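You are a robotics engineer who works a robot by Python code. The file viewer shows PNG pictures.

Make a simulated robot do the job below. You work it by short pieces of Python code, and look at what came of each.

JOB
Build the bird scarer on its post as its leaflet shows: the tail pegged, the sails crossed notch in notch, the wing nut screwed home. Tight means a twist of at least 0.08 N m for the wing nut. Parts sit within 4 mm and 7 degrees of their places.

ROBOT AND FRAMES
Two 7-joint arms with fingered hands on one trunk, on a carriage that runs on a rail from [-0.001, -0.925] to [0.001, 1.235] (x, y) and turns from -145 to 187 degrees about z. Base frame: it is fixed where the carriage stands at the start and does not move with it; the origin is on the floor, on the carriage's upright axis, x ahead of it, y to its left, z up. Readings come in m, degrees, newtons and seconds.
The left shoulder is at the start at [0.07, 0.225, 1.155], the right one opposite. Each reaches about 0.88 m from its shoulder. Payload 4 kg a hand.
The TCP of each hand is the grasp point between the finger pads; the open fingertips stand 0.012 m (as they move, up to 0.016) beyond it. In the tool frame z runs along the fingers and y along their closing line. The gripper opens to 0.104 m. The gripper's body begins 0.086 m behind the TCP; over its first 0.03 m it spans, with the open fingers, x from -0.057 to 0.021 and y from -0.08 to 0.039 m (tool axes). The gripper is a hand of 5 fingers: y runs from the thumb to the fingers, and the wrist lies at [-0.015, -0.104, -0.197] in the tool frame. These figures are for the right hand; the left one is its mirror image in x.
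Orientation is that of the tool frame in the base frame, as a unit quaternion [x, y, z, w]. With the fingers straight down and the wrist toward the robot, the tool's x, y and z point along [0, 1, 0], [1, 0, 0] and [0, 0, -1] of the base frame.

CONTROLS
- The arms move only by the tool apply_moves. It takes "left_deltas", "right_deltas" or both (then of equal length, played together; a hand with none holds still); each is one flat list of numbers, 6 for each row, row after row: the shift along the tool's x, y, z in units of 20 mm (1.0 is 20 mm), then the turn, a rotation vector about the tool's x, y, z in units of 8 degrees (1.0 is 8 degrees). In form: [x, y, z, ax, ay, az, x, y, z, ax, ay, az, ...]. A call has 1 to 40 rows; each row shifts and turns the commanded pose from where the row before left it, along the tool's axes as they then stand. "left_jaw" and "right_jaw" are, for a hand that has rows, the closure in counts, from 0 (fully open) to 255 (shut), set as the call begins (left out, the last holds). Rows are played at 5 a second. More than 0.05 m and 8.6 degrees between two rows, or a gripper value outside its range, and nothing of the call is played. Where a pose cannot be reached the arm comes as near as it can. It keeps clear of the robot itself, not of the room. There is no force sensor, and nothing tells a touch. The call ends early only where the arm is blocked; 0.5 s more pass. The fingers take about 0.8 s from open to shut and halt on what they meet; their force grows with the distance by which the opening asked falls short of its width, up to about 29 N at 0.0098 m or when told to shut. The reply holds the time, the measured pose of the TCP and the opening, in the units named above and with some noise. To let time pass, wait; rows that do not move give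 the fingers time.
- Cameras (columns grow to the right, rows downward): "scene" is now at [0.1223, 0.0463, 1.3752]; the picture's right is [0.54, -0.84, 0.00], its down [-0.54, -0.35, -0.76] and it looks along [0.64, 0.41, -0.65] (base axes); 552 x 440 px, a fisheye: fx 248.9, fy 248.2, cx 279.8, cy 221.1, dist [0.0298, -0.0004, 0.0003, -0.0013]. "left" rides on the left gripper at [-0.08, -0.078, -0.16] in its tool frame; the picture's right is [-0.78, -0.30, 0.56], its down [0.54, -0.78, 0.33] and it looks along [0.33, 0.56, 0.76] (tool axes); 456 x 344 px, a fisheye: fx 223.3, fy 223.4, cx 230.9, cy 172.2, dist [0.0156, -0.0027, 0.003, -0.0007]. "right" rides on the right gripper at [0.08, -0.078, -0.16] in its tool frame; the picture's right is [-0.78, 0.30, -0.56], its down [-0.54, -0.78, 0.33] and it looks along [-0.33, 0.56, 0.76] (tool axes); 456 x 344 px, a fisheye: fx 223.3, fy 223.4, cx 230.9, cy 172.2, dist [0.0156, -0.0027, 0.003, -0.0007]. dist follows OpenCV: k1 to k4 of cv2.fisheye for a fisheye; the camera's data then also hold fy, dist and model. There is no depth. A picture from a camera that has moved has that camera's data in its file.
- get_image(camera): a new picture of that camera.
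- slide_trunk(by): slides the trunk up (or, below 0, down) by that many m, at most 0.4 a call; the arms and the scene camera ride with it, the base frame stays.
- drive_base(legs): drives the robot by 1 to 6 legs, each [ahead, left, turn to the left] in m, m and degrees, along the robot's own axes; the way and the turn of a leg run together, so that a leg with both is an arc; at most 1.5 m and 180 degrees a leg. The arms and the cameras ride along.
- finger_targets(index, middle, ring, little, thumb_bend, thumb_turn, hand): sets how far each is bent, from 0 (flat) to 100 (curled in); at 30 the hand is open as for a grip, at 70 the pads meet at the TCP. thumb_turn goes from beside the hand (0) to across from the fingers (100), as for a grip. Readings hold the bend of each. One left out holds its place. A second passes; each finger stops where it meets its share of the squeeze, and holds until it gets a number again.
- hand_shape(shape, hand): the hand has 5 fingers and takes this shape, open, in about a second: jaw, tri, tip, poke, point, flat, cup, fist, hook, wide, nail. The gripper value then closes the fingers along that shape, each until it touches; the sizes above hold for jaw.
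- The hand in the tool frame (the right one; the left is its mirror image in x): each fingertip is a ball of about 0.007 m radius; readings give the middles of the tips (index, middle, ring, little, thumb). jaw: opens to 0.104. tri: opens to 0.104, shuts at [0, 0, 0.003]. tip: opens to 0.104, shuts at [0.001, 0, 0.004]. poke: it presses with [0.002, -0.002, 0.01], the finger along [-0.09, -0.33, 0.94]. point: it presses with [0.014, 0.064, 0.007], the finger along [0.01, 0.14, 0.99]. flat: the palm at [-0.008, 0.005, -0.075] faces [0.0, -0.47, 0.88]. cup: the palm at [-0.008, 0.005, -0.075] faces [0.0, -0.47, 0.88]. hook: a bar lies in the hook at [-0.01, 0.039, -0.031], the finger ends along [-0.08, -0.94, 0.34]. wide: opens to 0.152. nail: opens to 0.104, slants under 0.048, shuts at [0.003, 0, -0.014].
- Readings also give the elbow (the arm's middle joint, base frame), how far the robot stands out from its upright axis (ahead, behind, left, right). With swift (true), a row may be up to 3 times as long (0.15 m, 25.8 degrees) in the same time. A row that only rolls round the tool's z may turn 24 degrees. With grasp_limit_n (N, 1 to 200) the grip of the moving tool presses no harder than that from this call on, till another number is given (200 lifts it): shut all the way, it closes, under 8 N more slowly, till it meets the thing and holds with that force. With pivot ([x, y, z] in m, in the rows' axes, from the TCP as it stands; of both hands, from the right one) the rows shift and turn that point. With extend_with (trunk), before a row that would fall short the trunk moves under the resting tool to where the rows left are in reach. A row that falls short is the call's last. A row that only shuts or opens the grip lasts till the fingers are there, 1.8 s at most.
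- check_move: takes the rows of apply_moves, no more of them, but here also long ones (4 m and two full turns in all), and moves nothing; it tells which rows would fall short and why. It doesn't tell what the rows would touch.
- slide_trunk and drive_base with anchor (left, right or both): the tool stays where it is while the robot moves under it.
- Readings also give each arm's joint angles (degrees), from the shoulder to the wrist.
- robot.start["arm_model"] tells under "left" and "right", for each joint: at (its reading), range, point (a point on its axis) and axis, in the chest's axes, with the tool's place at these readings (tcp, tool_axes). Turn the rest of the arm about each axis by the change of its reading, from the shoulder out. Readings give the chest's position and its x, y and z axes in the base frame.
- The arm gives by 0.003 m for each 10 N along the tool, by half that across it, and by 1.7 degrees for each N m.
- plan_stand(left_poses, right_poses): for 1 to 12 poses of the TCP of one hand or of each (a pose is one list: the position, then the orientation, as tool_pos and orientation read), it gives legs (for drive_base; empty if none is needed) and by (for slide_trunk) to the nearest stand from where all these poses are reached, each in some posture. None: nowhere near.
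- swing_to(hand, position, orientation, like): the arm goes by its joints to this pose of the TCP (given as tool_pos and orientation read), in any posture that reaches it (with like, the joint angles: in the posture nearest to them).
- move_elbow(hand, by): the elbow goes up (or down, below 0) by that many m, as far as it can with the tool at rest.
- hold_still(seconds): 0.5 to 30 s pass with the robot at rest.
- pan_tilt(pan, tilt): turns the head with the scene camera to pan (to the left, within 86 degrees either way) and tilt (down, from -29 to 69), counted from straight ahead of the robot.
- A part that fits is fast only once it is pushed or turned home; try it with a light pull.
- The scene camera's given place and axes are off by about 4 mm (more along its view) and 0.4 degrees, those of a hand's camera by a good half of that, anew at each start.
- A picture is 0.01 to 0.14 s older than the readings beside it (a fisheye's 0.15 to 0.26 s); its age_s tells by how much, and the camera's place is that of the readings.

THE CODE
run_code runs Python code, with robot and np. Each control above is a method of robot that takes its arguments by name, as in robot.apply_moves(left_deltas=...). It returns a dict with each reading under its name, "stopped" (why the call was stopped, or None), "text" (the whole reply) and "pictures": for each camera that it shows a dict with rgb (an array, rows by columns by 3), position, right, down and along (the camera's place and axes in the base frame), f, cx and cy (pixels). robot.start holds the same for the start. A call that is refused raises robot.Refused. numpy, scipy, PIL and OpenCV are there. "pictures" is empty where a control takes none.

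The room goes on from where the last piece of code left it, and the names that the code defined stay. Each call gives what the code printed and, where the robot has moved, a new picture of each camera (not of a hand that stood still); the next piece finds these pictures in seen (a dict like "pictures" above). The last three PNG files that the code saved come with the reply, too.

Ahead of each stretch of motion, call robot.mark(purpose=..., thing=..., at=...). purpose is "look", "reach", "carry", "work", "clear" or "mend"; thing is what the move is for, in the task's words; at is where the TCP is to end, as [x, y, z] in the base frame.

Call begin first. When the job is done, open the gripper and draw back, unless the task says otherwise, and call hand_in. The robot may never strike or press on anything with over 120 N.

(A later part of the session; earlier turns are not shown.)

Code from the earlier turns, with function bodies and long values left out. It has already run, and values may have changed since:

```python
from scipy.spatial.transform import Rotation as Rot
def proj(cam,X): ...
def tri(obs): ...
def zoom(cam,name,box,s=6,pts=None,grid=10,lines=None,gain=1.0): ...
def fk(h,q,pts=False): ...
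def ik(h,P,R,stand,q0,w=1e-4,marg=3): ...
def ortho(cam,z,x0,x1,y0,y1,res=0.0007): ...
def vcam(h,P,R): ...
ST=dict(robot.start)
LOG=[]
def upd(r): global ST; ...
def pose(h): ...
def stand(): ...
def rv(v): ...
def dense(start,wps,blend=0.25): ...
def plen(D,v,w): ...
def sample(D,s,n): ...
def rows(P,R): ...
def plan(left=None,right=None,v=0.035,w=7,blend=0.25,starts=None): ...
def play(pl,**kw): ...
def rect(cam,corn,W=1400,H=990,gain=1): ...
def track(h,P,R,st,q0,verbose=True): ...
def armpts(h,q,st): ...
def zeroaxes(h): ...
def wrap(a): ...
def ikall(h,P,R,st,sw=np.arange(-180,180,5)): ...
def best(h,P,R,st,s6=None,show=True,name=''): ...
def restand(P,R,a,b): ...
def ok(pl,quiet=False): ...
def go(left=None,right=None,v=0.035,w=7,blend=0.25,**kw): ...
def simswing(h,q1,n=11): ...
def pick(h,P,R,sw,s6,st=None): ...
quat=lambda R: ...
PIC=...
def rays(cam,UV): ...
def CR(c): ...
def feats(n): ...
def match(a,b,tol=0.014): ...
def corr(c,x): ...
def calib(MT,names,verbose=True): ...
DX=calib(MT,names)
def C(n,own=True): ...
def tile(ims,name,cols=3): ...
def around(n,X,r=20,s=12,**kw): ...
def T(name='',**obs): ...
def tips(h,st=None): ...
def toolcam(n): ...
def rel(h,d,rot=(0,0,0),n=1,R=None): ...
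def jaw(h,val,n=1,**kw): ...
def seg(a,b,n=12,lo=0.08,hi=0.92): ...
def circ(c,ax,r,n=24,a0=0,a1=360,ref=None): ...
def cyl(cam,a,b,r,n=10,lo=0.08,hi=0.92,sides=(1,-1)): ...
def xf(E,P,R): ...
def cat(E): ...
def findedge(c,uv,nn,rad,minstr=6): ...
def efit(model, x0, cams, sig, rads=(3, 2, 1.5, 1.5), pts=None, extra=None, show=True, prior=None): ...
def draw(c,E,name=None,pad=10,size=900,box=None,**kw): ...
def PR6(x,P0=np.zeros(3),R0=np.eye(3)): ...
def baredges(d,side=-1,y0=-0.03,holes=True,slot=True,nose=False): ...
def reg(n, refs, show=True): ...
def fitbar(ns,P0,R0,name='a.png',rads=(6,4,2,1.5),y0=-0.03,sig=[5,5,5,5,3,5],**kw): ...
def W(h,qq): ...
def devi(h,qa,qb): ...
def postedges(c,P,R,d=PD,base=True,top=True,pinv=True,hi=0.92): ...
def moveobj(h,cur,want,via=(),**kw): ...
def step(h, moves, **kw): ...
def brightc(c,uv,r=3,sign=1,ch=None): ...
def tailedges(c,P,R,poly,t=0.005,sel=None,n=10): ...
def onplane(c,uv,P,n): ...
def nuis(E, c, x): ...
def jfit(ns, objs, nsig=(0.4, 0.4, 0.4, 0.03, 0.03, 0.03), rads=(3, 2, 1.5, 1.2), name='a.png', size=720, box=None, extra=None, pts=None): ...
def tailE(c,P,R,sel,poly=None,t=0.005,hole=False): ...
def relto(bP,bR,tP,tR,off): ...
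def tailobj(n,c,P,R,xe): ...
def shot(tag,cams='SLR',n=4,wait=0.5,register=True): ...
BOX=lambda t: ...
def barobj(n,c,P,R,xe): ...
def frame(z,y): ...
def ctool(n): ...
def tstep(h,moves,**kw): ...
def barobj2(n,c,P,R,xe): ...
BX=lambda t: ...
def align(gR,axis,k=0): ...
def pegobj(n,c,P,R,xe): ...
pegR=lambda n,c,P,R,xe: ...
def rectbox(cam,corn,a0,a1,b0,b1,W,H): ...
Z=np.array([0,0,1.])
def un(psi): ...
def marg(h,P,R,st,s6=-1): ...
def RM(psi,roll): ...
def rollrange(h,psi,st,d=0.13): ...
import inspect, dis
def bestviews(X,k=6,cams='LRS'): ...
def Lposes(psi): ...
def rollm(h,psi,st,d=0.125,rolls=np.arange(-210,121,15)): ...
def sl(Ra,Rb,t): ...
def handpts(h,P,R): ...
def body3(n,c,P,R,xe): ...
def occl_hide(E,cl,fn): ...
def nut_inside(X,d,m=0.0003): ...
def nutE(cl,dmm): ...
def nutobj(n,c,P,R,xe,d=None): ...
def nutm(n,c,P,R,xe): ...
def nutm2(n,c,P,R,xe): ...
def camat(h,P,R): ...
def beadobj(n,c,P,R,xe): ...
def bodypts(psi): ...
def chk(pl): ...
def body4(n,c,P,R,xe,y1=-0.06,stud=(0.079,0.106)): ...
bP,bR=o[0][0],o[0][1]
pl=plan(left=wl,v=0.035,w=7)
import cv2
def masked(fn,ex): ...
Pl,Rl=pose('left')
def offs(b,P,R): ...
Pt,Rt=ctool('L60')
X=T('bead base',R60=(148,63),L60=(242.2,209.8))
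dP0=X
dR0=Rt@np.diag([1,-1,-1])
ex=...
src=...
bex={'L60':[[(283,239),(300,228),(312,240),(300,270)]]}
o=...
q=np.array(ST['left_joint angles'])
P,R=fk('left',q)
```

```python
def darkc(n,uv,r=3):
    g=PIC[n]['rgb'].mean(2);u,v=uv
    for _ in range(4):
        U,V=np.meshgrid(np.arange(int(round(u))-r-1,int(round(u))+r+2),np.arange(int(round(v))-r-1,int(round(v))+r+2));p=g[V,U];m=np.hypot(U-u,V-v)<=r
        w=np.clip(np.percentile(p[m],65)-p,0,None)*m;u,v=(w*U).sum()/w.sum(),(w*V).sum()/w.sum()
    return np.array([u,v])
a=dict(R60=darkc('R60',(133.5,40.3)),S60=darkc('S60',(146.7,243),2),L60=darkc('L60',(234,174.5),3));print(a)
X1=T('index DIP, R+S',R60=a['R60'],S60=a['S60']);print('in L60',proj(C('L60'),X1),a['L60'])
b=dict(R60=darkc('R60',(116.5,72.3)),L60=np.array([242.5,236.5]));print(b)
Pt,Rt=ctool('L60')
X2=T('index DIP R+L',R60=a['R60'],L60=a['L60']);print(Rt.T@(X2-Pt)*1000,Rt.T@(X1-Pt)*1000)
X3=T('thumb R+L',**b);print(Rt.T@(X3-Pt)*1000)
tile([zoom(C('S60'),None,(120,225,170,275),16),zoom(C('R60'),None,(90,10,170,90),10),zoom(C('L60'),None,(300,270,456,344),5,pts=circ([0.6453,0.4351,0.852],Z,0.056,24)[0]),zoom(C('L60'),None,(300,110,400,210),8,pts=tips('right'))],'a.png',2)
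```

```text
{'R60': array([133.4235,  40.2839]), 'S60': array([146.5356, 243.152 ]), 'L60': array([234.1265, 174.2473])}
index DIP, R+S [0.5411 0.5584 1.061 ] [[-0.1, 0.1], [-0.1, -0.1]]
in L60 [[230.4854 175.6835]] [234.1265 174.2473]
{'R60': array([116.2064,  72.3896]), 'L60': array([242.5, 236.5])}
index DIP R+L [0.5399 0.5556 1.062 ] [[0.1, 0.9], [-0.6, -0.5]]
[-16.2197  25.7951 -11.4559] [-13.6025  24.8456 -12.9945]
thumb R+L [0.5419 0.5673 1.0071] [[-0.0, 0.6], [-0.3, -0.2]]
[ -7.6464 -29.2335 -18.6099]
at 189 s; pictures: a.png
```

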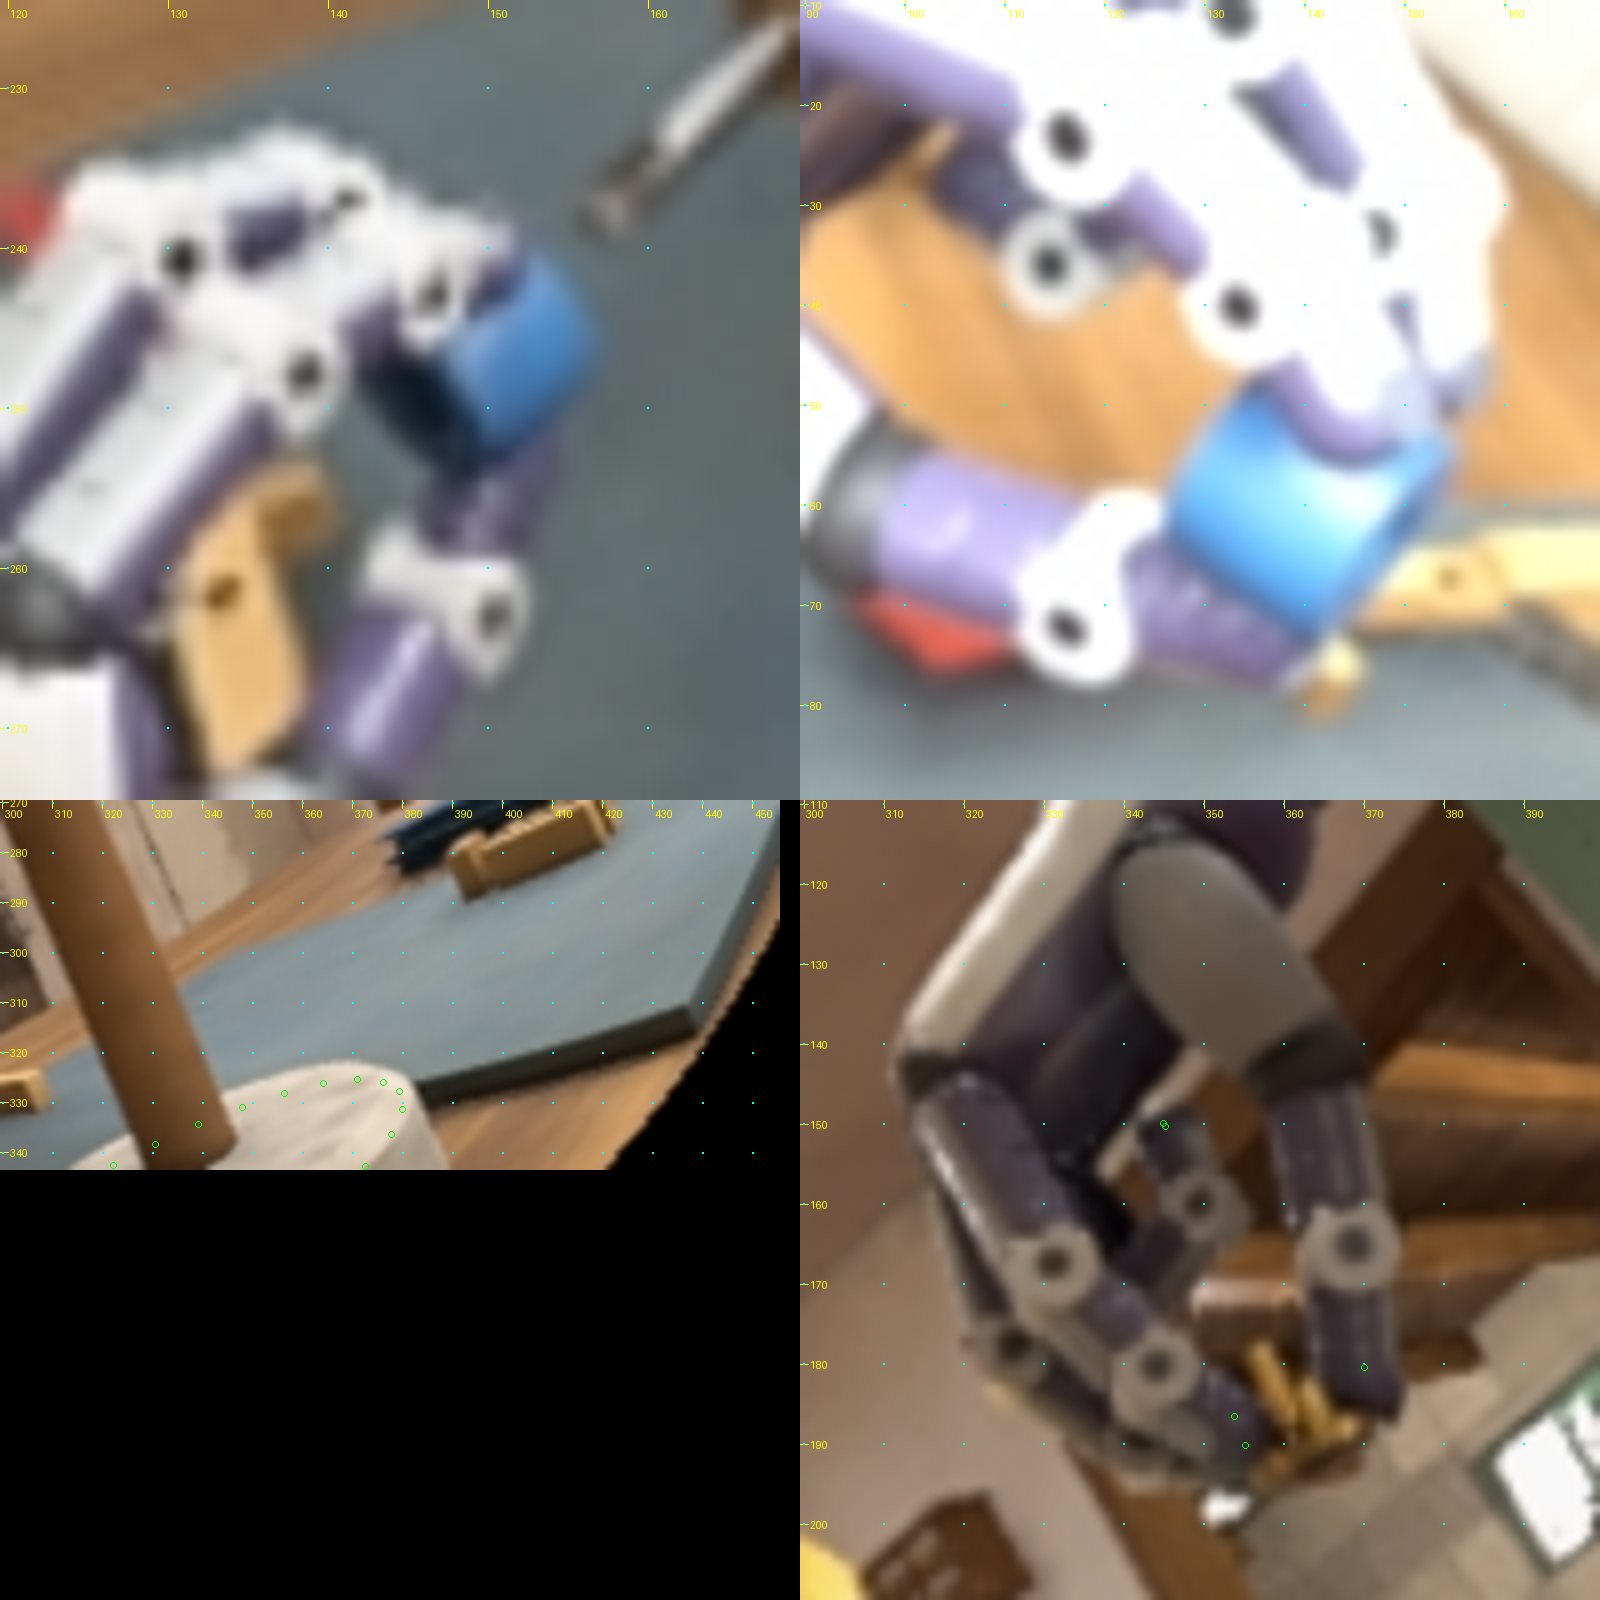

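```python
none=lambda n,c,P,R,xe:[]
def ties(k0,L):
    objs=[];pts=[]
    for i,d in enumerate(L):
        X=tri([(C(n),uv) for n,uv in d.items()])[0];objs.append((X,np.eye(3),(5,5,5,.01,.01,.01),none))
        pts+=[(n,k0+i,[0,0,0],uv) for n,uv in d.items()]
    return objs,pts
def postobj(n,c,P,R,xe):
    cl=dict(position=R.T@(c['position']-P));z0,z1=PZ.get(n[0],(0.04,0.16))
    return xf(cyl(cl,[0,0,z0],[0,0,z1],0.0129+xe[0]*1e-3,14,0,1),P,R)
PZ={'L':(0.05,0.17),'R':(0.04,0.15),'S':(0.04,0.15)}
tl=[a,dict(R60=b['R60'],L60=darkc('L60',(242.5,236.3),4),S60=darkc('S60',(150.3,263),2))];print(tl)
to,tp=ties(3,tl)
dP0=bP+bR@[0.001,0.1375,0]
for it in range(2):
    o=jfit(['L60','R60','S60'],[(bP,bR,(.7,.7,.7,1,1,1),masked(body4,bex)),(o[1][0],o[1][1],(2,2,2,2,2,.01),masked(beadobj,ex),[1.0,-1.5,.6],[.3,.5,.3]),(np.array([0.6453,0.4351,0.824]),np.eye(3),(.7,.7,.1,.1,.1,.01),postobj,[0],[.3])]+to,rads=(2,1.5,1.2,1.2),name='a.png',size=800,box={'L60':(210,185,355,343),'R60':(120,40,255,190),'S60':(135,200,215,270)},pts=[('L60',1,lambda xe:[0,0,0.024+xe[1]*1e-3],darkc('L60',(229.3,207.8),6))]+tp)
    offs(o[0],*o[1][:2])
```

```text
[{'R60': array([133.4235,  40.2839]), 'S60': array([146.5356, 243.152 ]), 'L60': array([234.1265, 174.2473])}, {'R60': array([116.2064,  72.3896]), 'L60': array([242.6826, 236.8247]), 'S60': array([150.6605, 263.2374])}]
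  L60 141 / 151 med 0.2;  R60 144 / 154 med 0.18;  S60 142 / 155 med 0.08;[('L60', [-0.1, -0.0]), ('R60', [-0.1, -0.1]), ('S60', [0.2, -0.2]), ('L60', [-0.1, 0.1]), ('R60', [0.0, 0.1]), ('L60', [0.1, -0.0]), ('S60', [-0.5, -0.1])]
 nuis {'L60': [1.8, -3.6, 0.9, 0.1, 0.0, 0.2], 'R60': [0.2, -0.1, -0.0, 0.0, 0.0, -0.0], 'S60': [-0.1, 0.4, -0.1, 0.0, 0.0, 0.0]}
 pose [0.6453 0.4358 1.0343] [ 1.6  -0.46 36.34] []
 pose [0.5647 0.5476 1.0363] [-88.5    0.17  35.22] [ 1.6 -2.5  0.3]
 pose [0.6452 0.4358 0.824 ] [-0.02  0.01 -0.  ] [-0.1]
 pose [0.5399 0.5571 1.0621] [0. 0. 0.] []
 pose [0.5423 0.5687 1.0066] [ 0.  0. -0.] []
part in body frame mm [  1.26 137.81  -1.87] axis lean deg (x,z) [ 1.14 -0.11]
  L60 134 / 150 med 0.19;  R60 148 / 154 med 0.18;  S60 145 / 158 med 0.08;[('L60', [-0.2, 0.1]), ('R60', [-0.1, -0.1]), ('S60', [0.2, -0.2]), ('L60', [0.0, 0.1]), ('R60', [0.0, 0.1]), ('L60', [0.1, -0.0]), ('S60', [-0.5, -0.0])]
 nuis {'L60': [2.6, -3.9, 1.2, 0.0, 0.0, 0.2], 'R60': [0.2, -0.0, -0.0, 0.0, -0.0, -0.0], 'S60': [-0.1, 0.4, -0.1, 0.0, 0.0, 0.0]}
 pose [0.6454 0.4359 1.0342] [ 1.6  -0.47 36.36] []
 pose [0.5649 0.5473 1.0364] [-89.42   0.22  35.21] [ 0.4 -1.8  0.3]
 pose [0.6453 0.4358 0.824 ] [-0.02  0.01 -0.  ] [-0.1]
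 pose [0.5398 0.5571 1.0622] [-0.  0. -0.] []
 pose [0.5423 0.5688 1.0065] [0. 0. 0.] []
part in body frame mm [  1.27 137.46  -1.65] axis lean deg (x,z) [ 1.16 -1.04]
at 189 s; pictures: a.png
```

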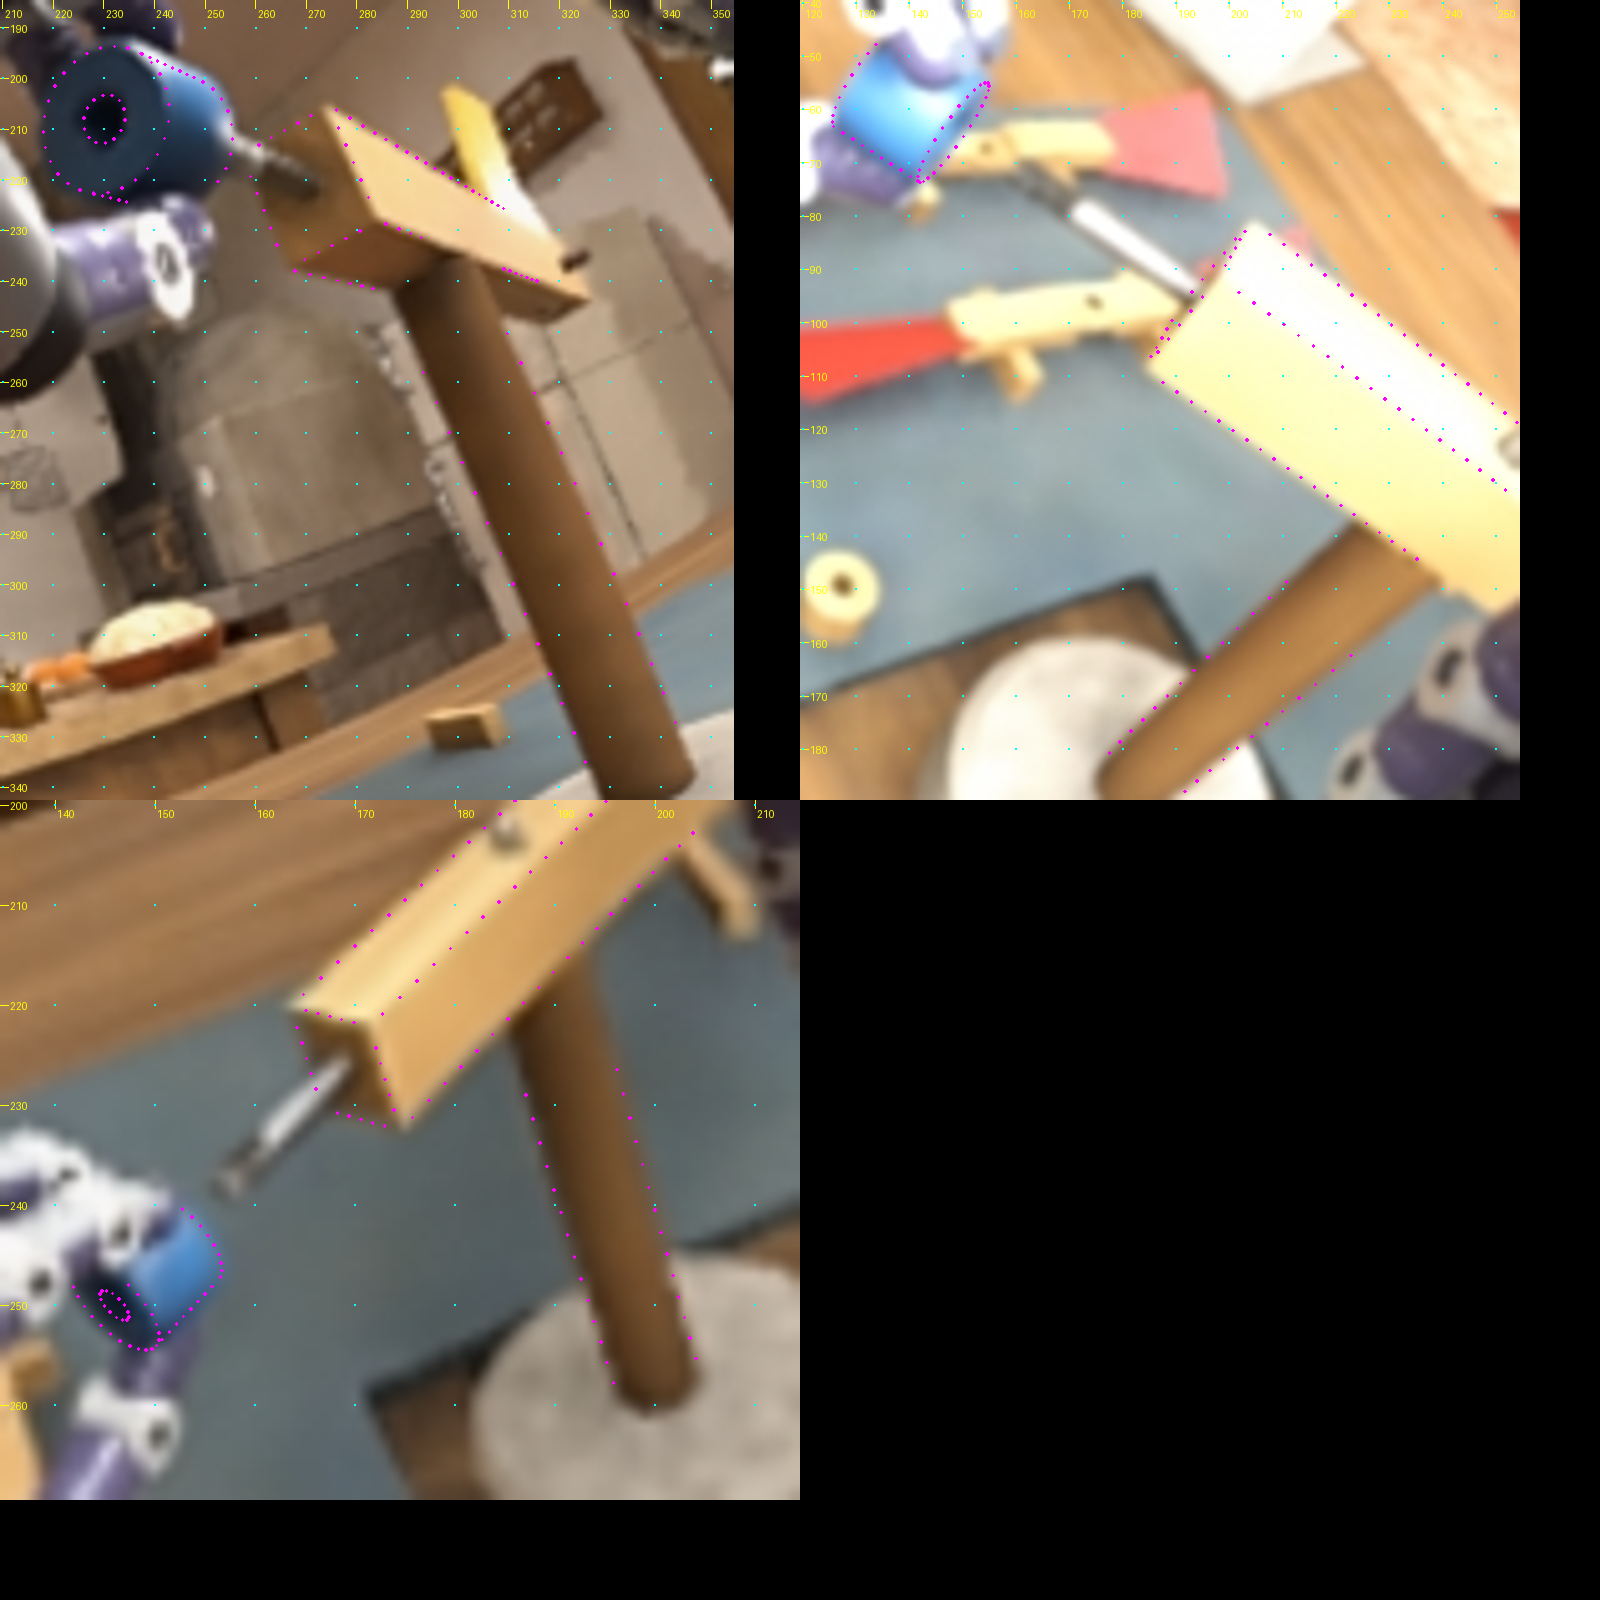

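```python
def CN(n):
    c=C(n);x=NU[n];Q=rv(x[3:6]);c['position']=c['position']-Q.T@(x[:3]*1e-3)
    for k in ('right','down','along'): c[k]=Q.T@c[k]
    return c
def studview(ns,b,extra=None,name='b.png',r=(32,32,16)):
    ims=[]
    for n,rr in zip(ns,r):
        c=CN(n);cl=dict(position=b[1].T@(c['position']-b[0]))
        E=cyl(cl,[0,.075,0],[0,.1215,0],.003,14,0,1)+[circ([0,.1215,0],[0,1,0],.003,12),circ([0,.075,0],[0,1,0],.003,12)]
        E=xf(E,*b[:2])+(extra(n,c) if extra else []);u_,v_=np.round(proj(c,b[0]+b[1]@[0,.112,0])[0]).astype(int)
        ims.append(draw(c,E,size=800,box=(u_-rr,v_-rr,u_+rr,v_+rr)))
    tile(ims,name,2)
studview(['L60','R60','S60'],o[0],name='a.png')
bP,bR=o[0][:2]
d=bR@[-1.3,-13,1.7];rot=bR@[0.6,0,1.1]
step('left',[(d,rot,3)])
shot('62')
```

```text
left moved mm [ 6.7 -7.6  0.5] at [0.5654 0.5502 1.0392] w 0.021 t 190.1
S62 1442 [-0.43  0.62 -1.46  0.08  0.01 -0.05] [0.33 0.2  0.23 0.01 0.02 0.01]
L62 54 [ 0.69 -0.43  0.88  0.02 -0.04 -0.07] [0.6  0.88 0.72 0.05 0.03 0.05]
R62 959 [-0.92 -1.73  1.36 -0.07  0.07 -0.07] [0.17 0.22 0.25 0.01 0.01 0.01]
at 191 s; pictures: scene, left, a.png
```

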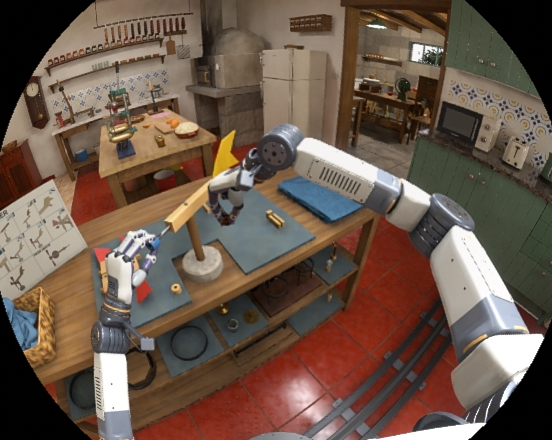

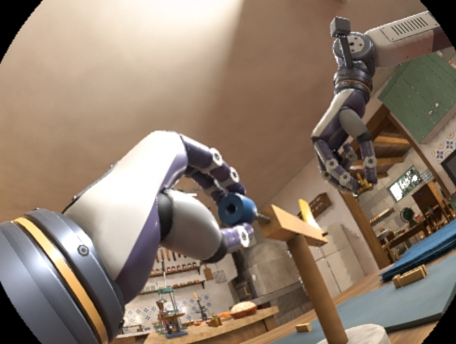

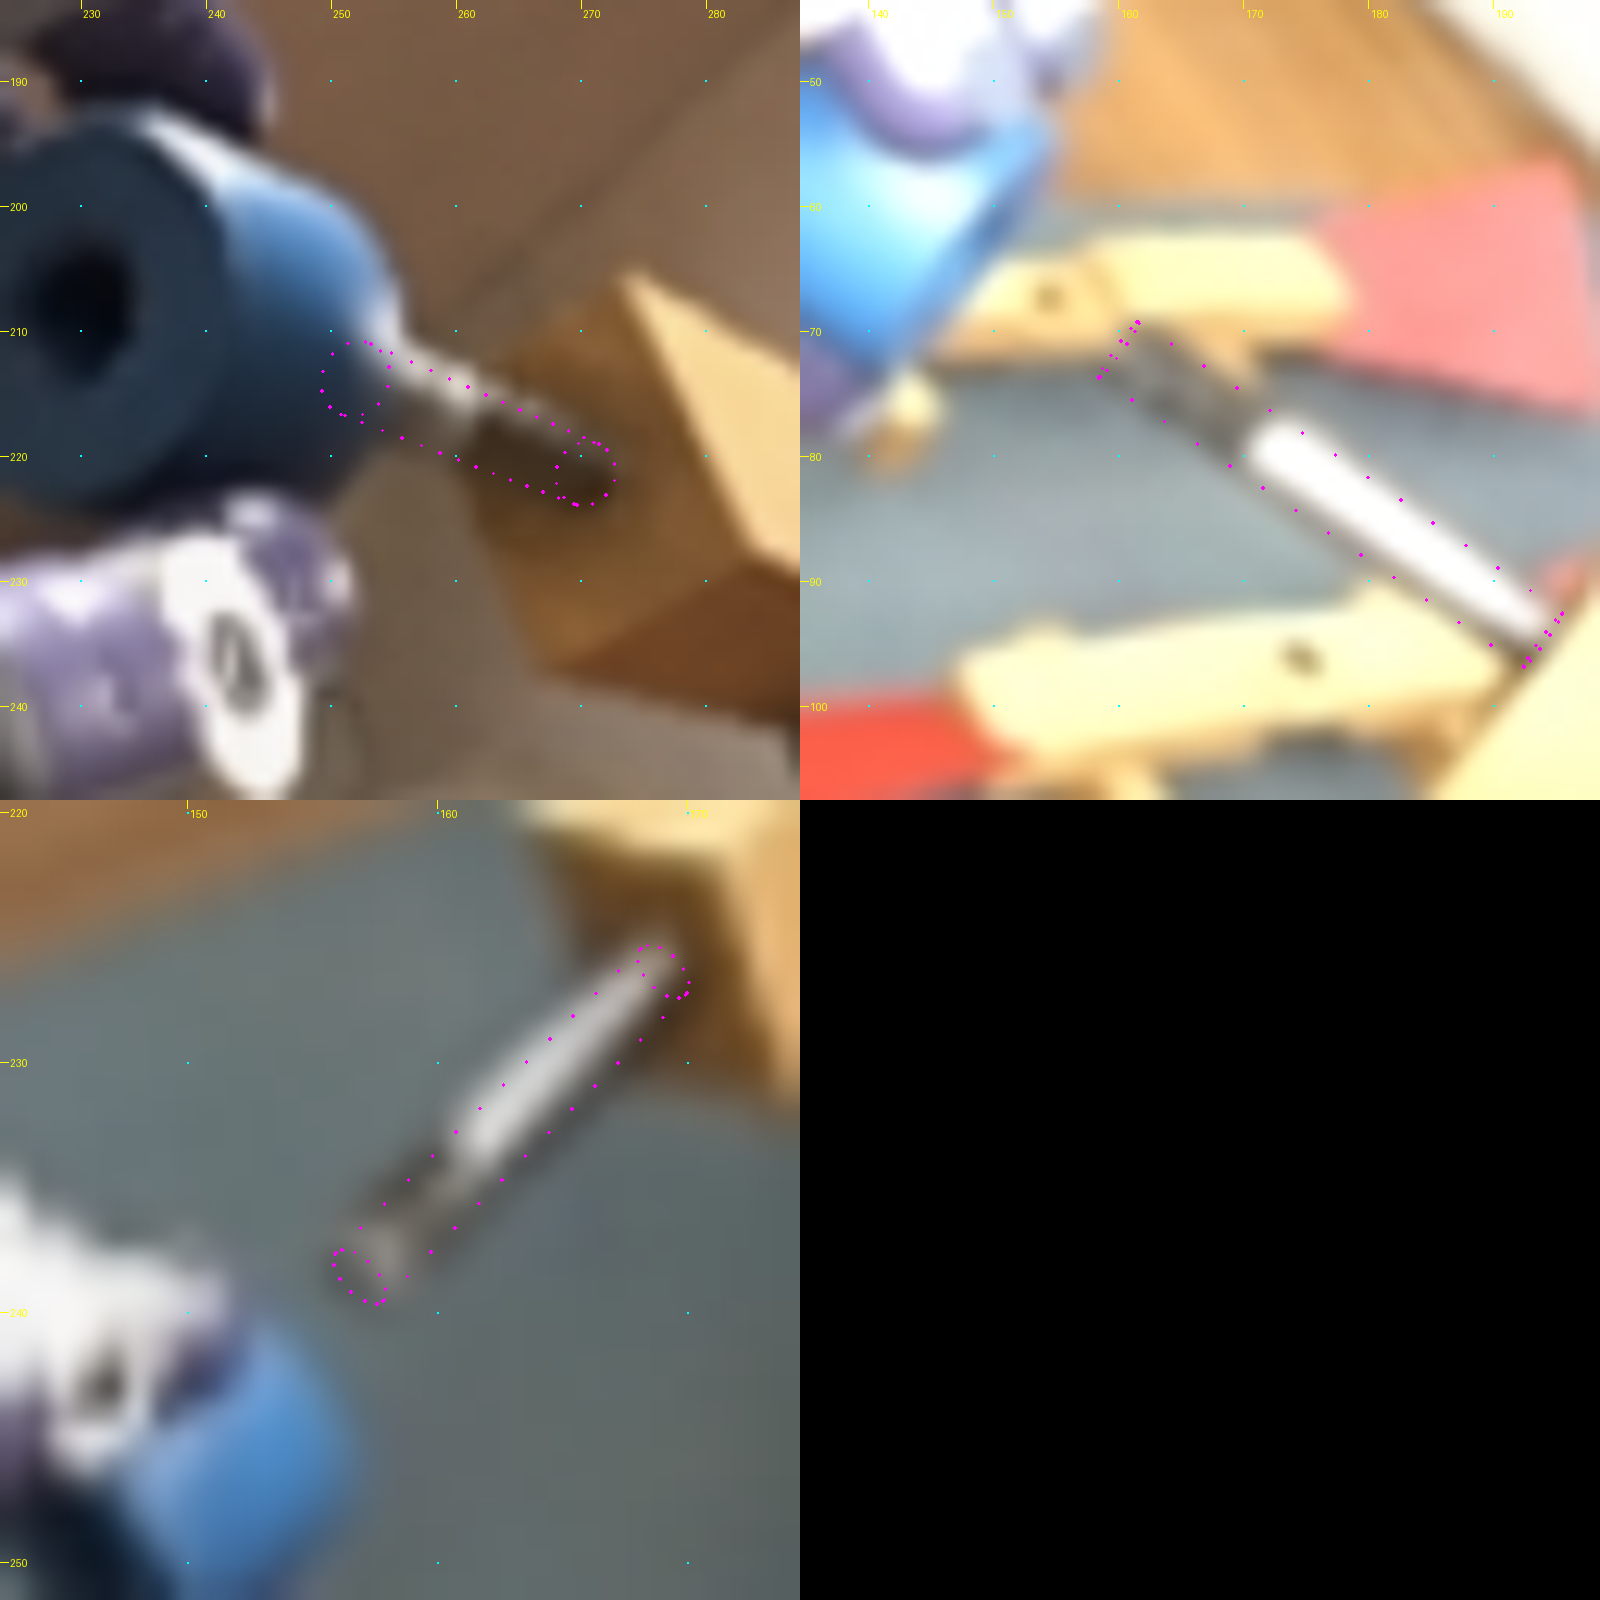

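```python
def moved(n0,n1):
    h='left' if n0[0]=='L' else 'right';s0,s1=PIC[n0]['st'],PIC[n1]['st']
    P0,P1=np.array(s0[h+'_tool_pos']),np.array(s1[h+'_tool_pos']);R0,R1=[Rot.from_quat(s[h+'_orientation']).as_matrix() for s in (s0,s1)]
    Q=R1@R0.T;return lambda P,R=np.eye(3):(P1+Q@(P-P0),Q@R)
POST=(np.array([0.6453,0.4355,0.824]),np.eye(3),(.7,.7,.1,.1,.1,.01),postobj,[0],[.3])
def beadfit(t0,t1,o,ties_=True):
    f=moved('L'+t0,'L'+t1);L,R_,S='L'+t1,'R'+t1,'S'+t1
    tl=[]
    for k,uvL,rL in ((3,(234.1,174.3),3),(4,(242.7,236.8),4)):
        X=f(o[k][0])[0];tl.append({L:darkc(L,uvL,rL),R_:darkc(R_,proj(C(R_),X)[0]),S:darkc(S,proj(C(S),X)[0],2)})
    to,tp=ties(3,tl);dR=tl[0][R_]-a['R60'];dS=tl[0][S]-a['S60']
    e={L:ex['L60'],R_:[[tuple(np.array(p)+dR) for p in ex['R60'][0]]],S:[(p[0]+dS[0],p[1]+dS[1],p[2]) for p in ex['S60']]}
    P,R=f(*o[1][:2]);uv=proj(C(L),np.array([0.6453,0.4355,1.0]))[0]
    be={L:[[tuple(np.array(p)+uv-proj(C('L60'),np.array([0.6453,0.4355,1.0]))[0]) for p in bex['L60'][0]]]}
    o=jfit([L,R_,S],[(o[0][0],o[0][1],(.7,.7,.7,1,1,1.5),masked(body4,be)),(P,R,(2,2,2,2,2,.01),masked(beadobj,e),[.8,-1.8,.4],[.2,.3,.3]),POST]+to,rads=(2.5,1.5,1.2,1.2),name='a.png',size=800,box={L:(210,185,355,343),R_:(120,40,255,190),S:(135,200,215,270)},pts=[(L,1,lambda xe:[0,0,0.024+xe[1]*1e-3],darkc(L,(229.3,207.8),6))]+tp)
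    offs(o[0],*o[1][:2]);return o
o62=beadfit('60','62',o)
```

```text
L62 133 / 148 med 0.19;  R62 146 / 155 med 0.08;  S62 147 / 157 med 0.08;[('L62', [-0.2, 0.2]), ('L62', [0.1, 0.1]), ('R62', [-0.1, -0.1]), ('S62', [-0.2, -0.2]), ('L62', [0.0, -0.0]), ('R62', [-0.0, 0.1]), ('S62', [-0.2, -0.0])]
 nuis {'L62': [2.1, -2.9, 2.8, -0.0, -0.0, 0.1], 'R62': [0.2, -0.0, 0.2, 0.0, -0.0, -0.0], 'S62': [-0.2, 0.2, -0.2, 0.0, 0.0, 0.0]}
 pose [0.6455 0.4361 1.034 ] [ 1.78 -0.12 36.41] []
 pose [0.5711 0.538  1.0378] [-89.19   0.38  36.42] [ 0.5 -2.   0.3]
 pose [0.6455 0.436  0.824 ] [-0.01 -0.    0.  ] [-0.1]
 pose [0.5459 0.5474 1.0638] [0. 0. 0.] []
 pose [0.5474 0.5591 1.0084] [-0.  0. -0.] []
part in body frame mm [  0.58 126.28  -0.15] axis lean deg (x,z) [ 0.   -0.97]
at 191 s; pictures: a.png
```

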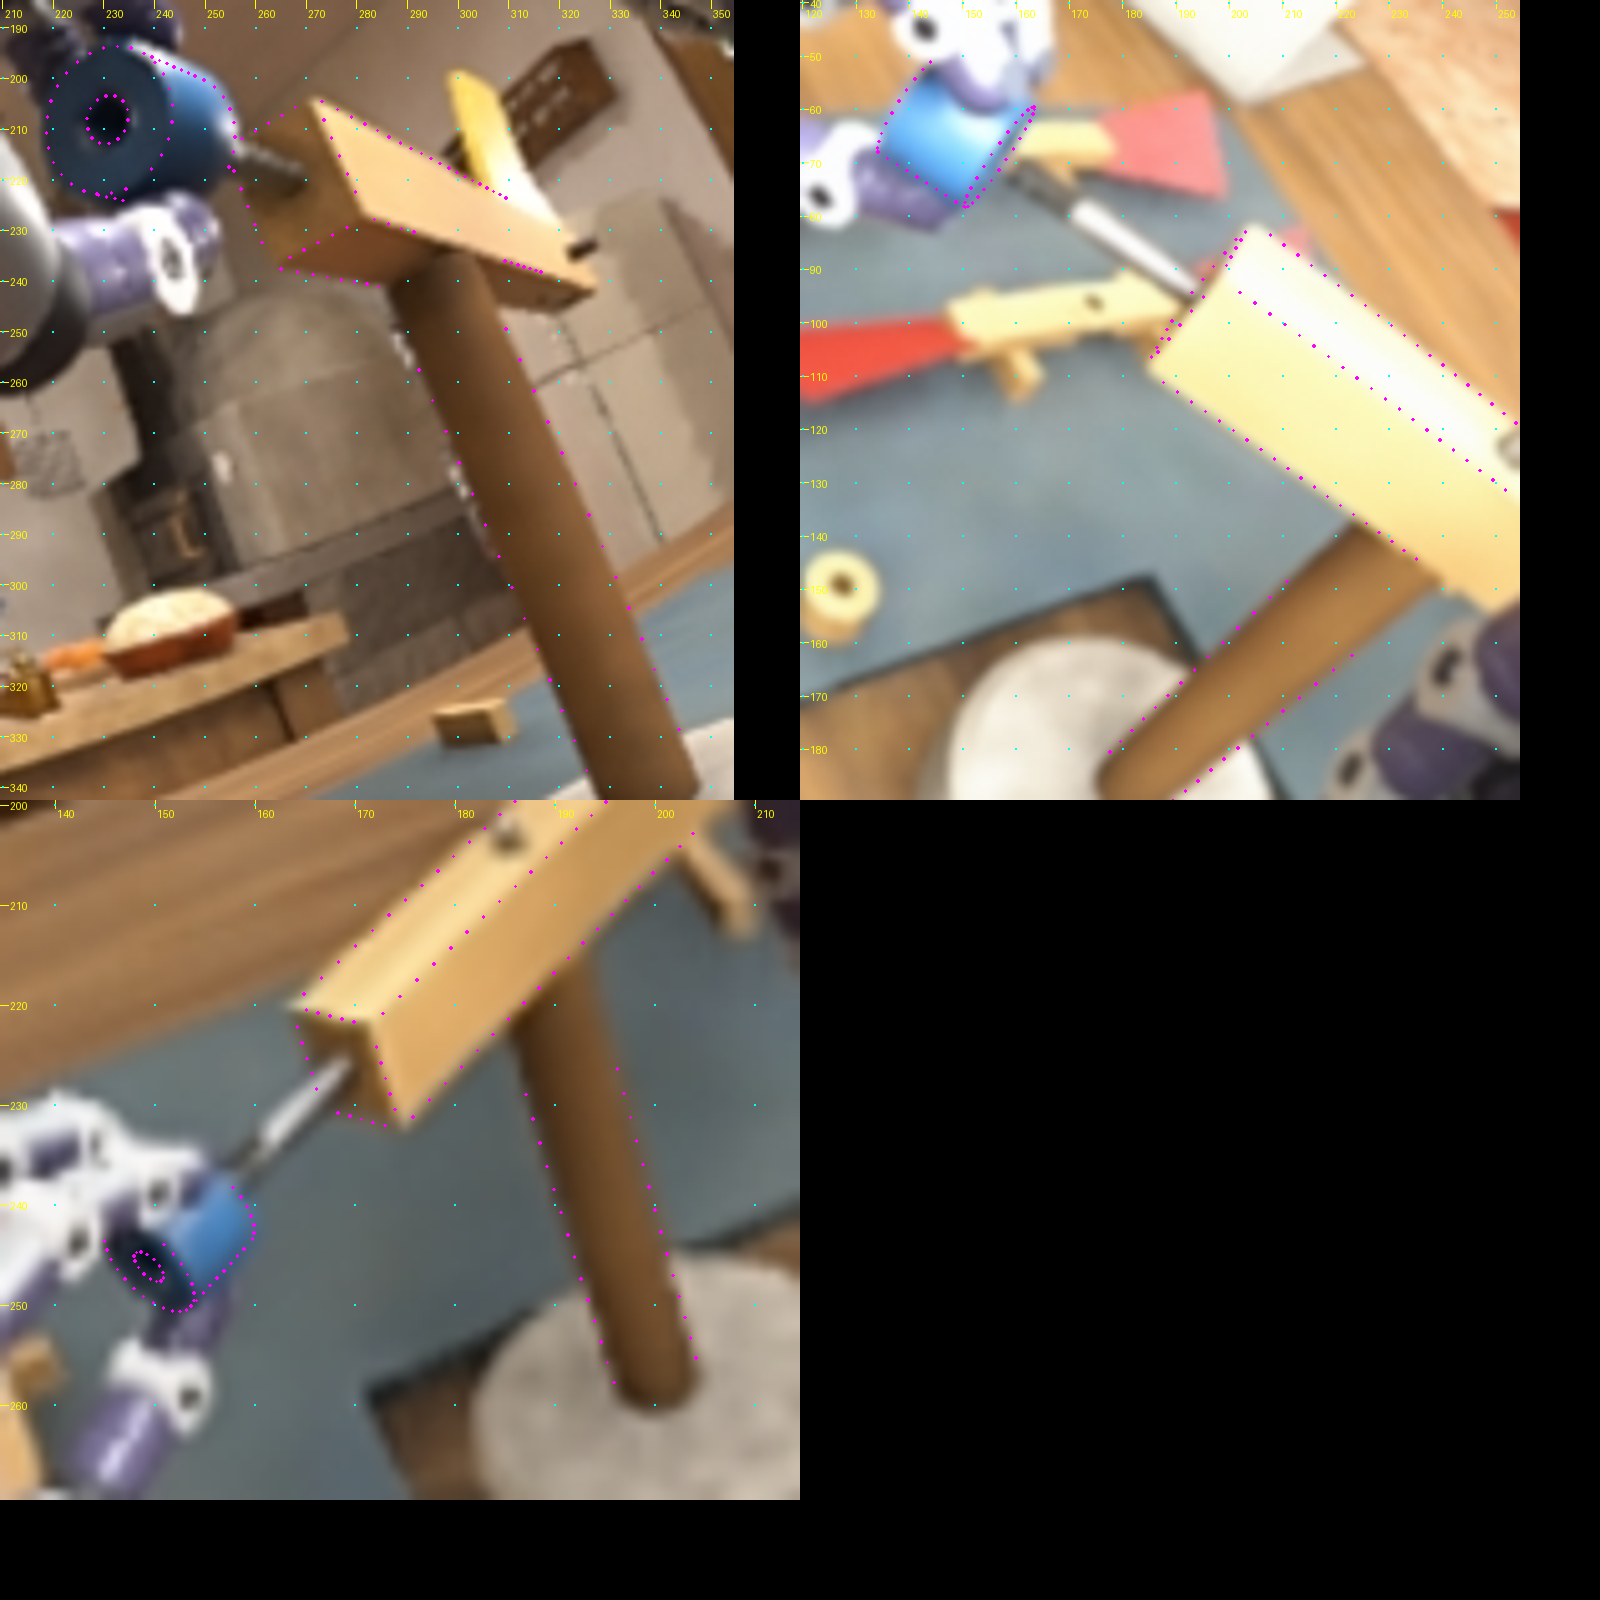

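```python
bP,bR=o62[0][:2]
step('left',[(bR@[-0.6,-3,0.15],[0,0,0],1),(bR@[0,-8,0],[0,0,0],3)])
shot('63')
o63=beadfit('62','63',o62)
```

```text
left moved mm [  5.9 -10.1  -0.2] at [0.5714 0.5402 1.039 ] w 0.0219 t 191.8
S63 1404 [-0.45  0.46 -1.7   0.08  0.02 -0.05] [0.34 0.2  0.22 0.01 0.02 0.01]
L63 84 [ 1.08 -0.5   0.11  0.01 -0.07 -0.14] [0.83 0.92 0.9  0.04 0.03 0.05]
R63 987 [-1.1  -1.3   1.48 -0.05  0.07 -0.04] [0.17 0.22 0.25 0.01 0.01 0.01]
  L63 138 / 151 med 0.2;  R63 149 / 156 med 0.09;  S63 148 / 158 med 0.08;[('L63', [-0.3, -0.0]), ('L63', [0.0, -0.0]), ('R63', [-0.0, 0.1]), ('S63', [-0.3, -0.1]), ('L63', [-0.0, -0.0]), ('R63', [-0.0, 0.2]), ('S63', [-0.3, -0.1])]
 nuis {'L63': [2.0, -2.1, 1.6, -0.1, -0.1, 0.0], 'R63': [0.0, -0.1, 0.1, 0.0, 0.0, -0.0], 'S63': [-0.1, 0.2, -0.2, 0.0, 0.0, 0.0]}
 pose [0.6455 0.4359 1.0339] [ 1.79 -0.34 36.26] []
 pose [0.5769 0.528  1.0374] [-87.58   0.34  36.41] [ 1.2 -2.3  0.2]
 pose [0.6452 0.4359 0.824 ] [ 0.02 -0.02 -0.  ] [-0.1]
 pose [0.552  0.537  1.0636] [-0.  0. -0.] []
 pose [0.5537 0.5491 1.0081] [ 0.  0. -0.] []
part in body frame mm [ -0.83 114.86  -0.09] axis lean deg (x,z) [-0.11  0.63]
at 192 s; pictures: scene, left, a.png
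```

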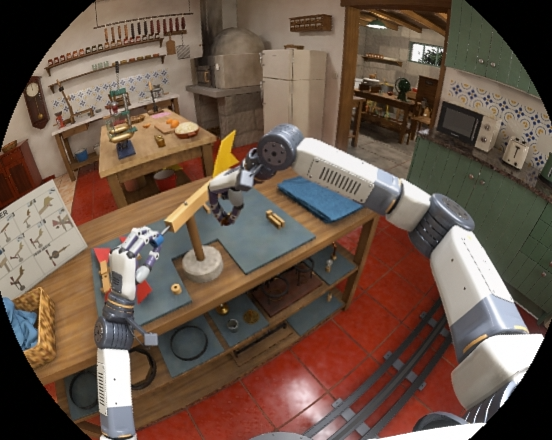

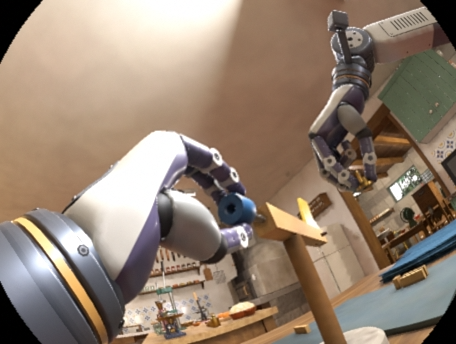

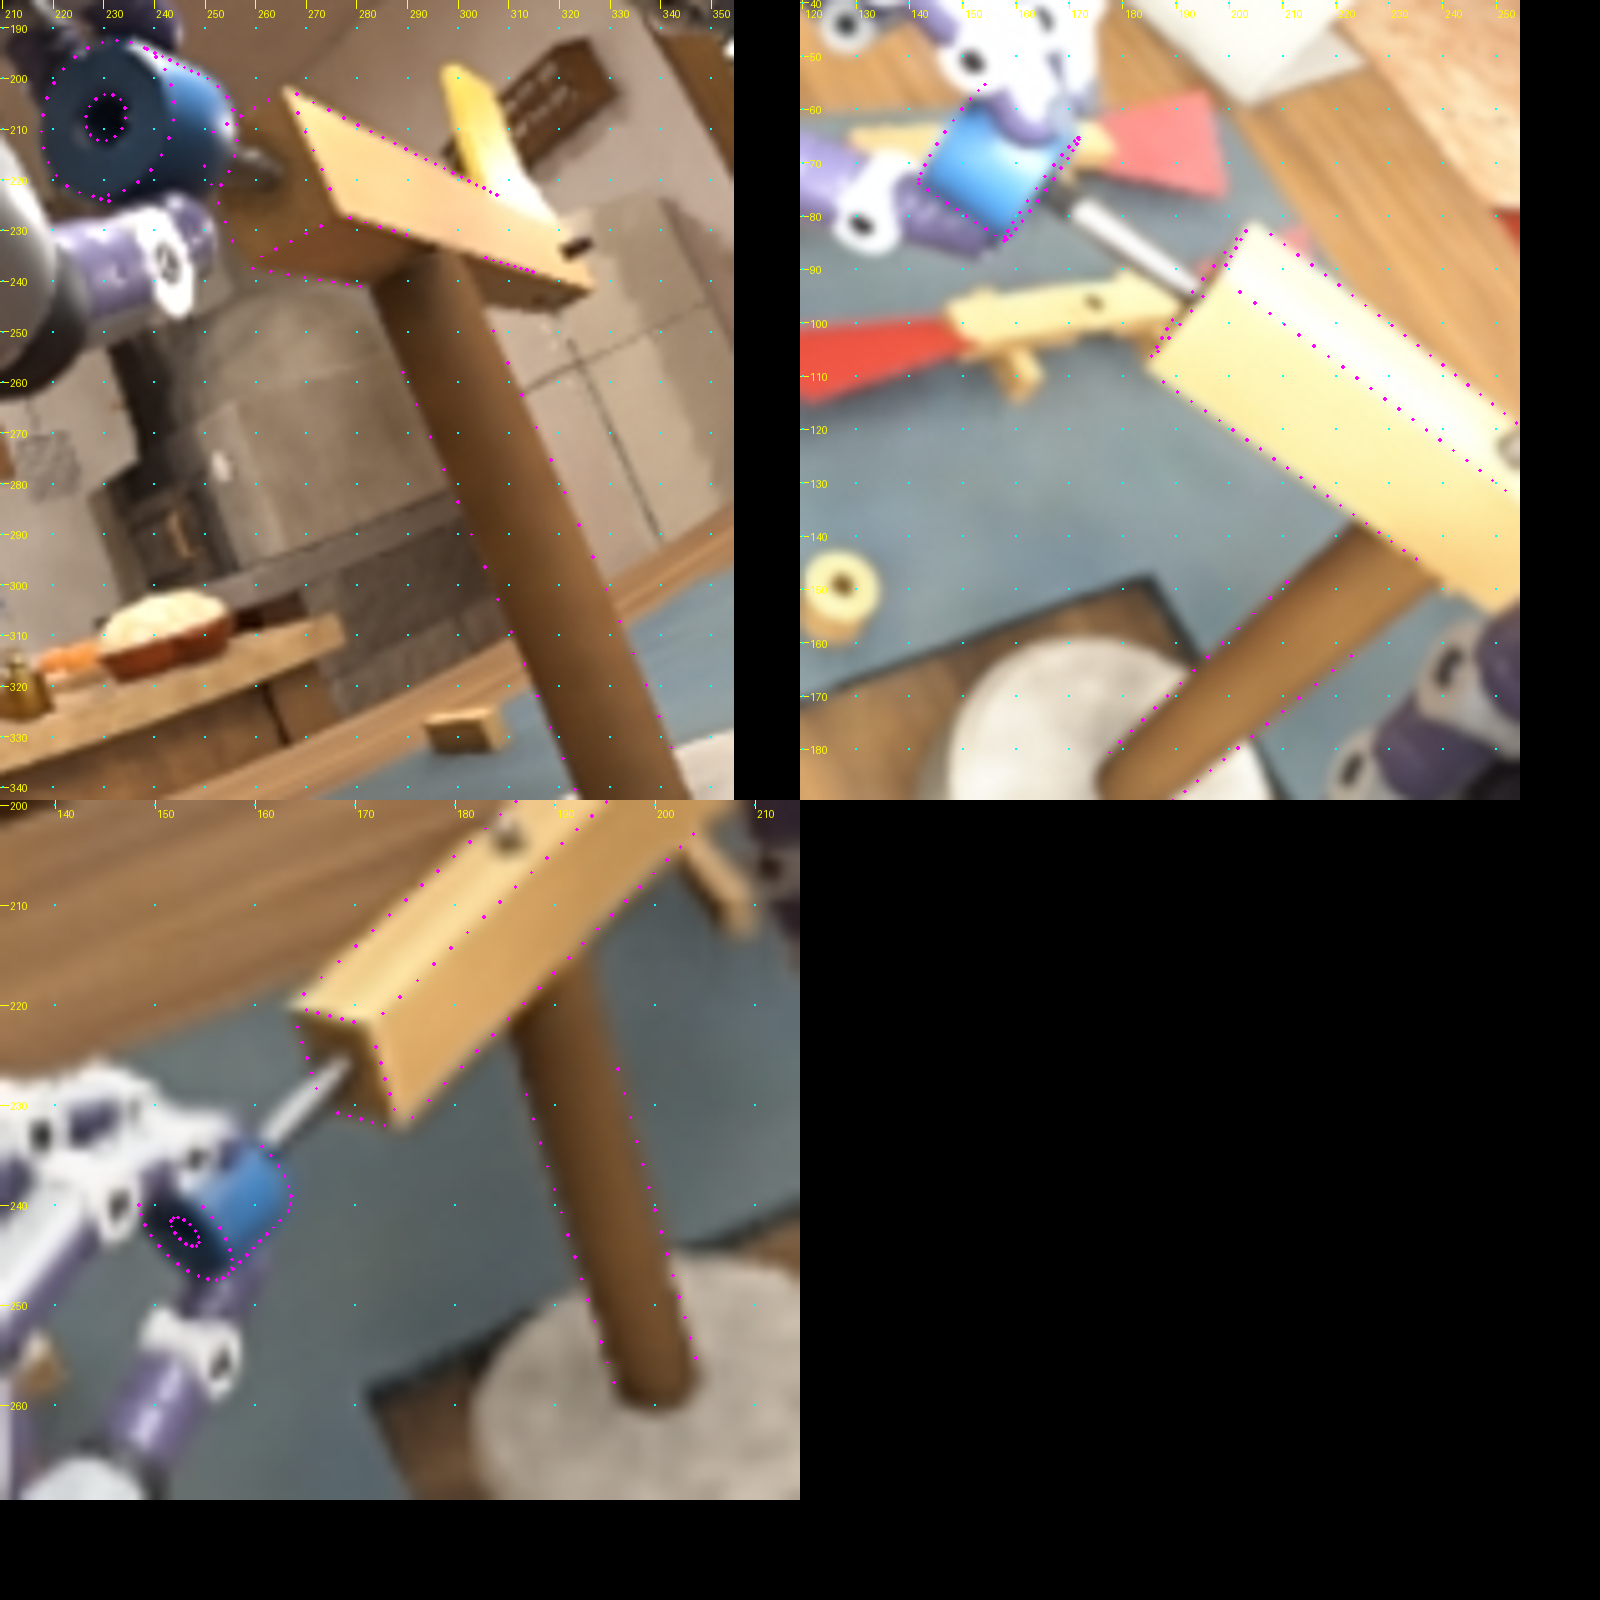

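```python
bP,bR=o63[0][:2]
step('left',[(bR@[0.4,-28,0],[0,0,0],4),(bR@[0,-8,0],[0,0,0],2),(bR@[0,-3.5,0],[0,0,0],2)])
shot('64')
o64=beadfit('63','64',o63)
```

```text
left moved mm [ 23.5 -31.1  -1.5] at [0.5948 0.5091 1.0375] w 0.0218 t 194.3
S64 1479 [-0.3   0.2  -1.47  0.08  0.   -0.07] [0.31 0.18 0.22 0.01 0.01 0.01]
L64 80 [ 0.42  0.27  1.06 -0.07 -0.05 -0.13] [0.8  0.96 0.88 0.04 0.03 0.05]
R64 868 [-1.02 -0.96  1.51 -0.04  0.07 -0.02] [0.18 0.23 0.26 0.01 0.01 0.01]
  L64 123 / 153 med 0.2;  R64 132 / 140 med 0.21;  S64 136 / 159 med 0.74;[('L64', [0.0, -0.3]), ('L64', [0.1, -0.1]), ('R64', [-0.1, 0.4]), ('S64', [-1.1, -0.4]), ('L64', [0.0, -0.0]), ('R64', [-0.2, 0.3]), ('S64', [-0.7, -0.4])]
 nuis {'L64': [2.4, 1.6, 1.4, -0.3, 0.0, -0.4], 'R64': [0.0, 0.4, 0.7, 0.0, 0.0, -0.0], 'S64': [-0.4, -0.8, -0.6, -0.0, 0.0, 0.0]}
 pose [0.6449 0.435  1.0343] [ 1.59 -0.74 36.88] []
 pose [0.6007 0.4956 1.0349] [-88.97   0.75  36.31] [ 1.4 -1.6  0.2]
 pose [0.6448 0.4354 0.824 ] [ 0.07 -0.07 -0.  ] [-0.2]
 pose [0.574  0.504  1.0624] [-0.  0. -0.] []
 pose [0.5757 0.5163 1.0074] [0. 0. 0.] []
part in body frame mm [ 1.07 74.99 -1.5 ] axis lean deg (x,z) [ 0.6  -0.57]
at 195 s; pictures: scene, left, a.png
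```

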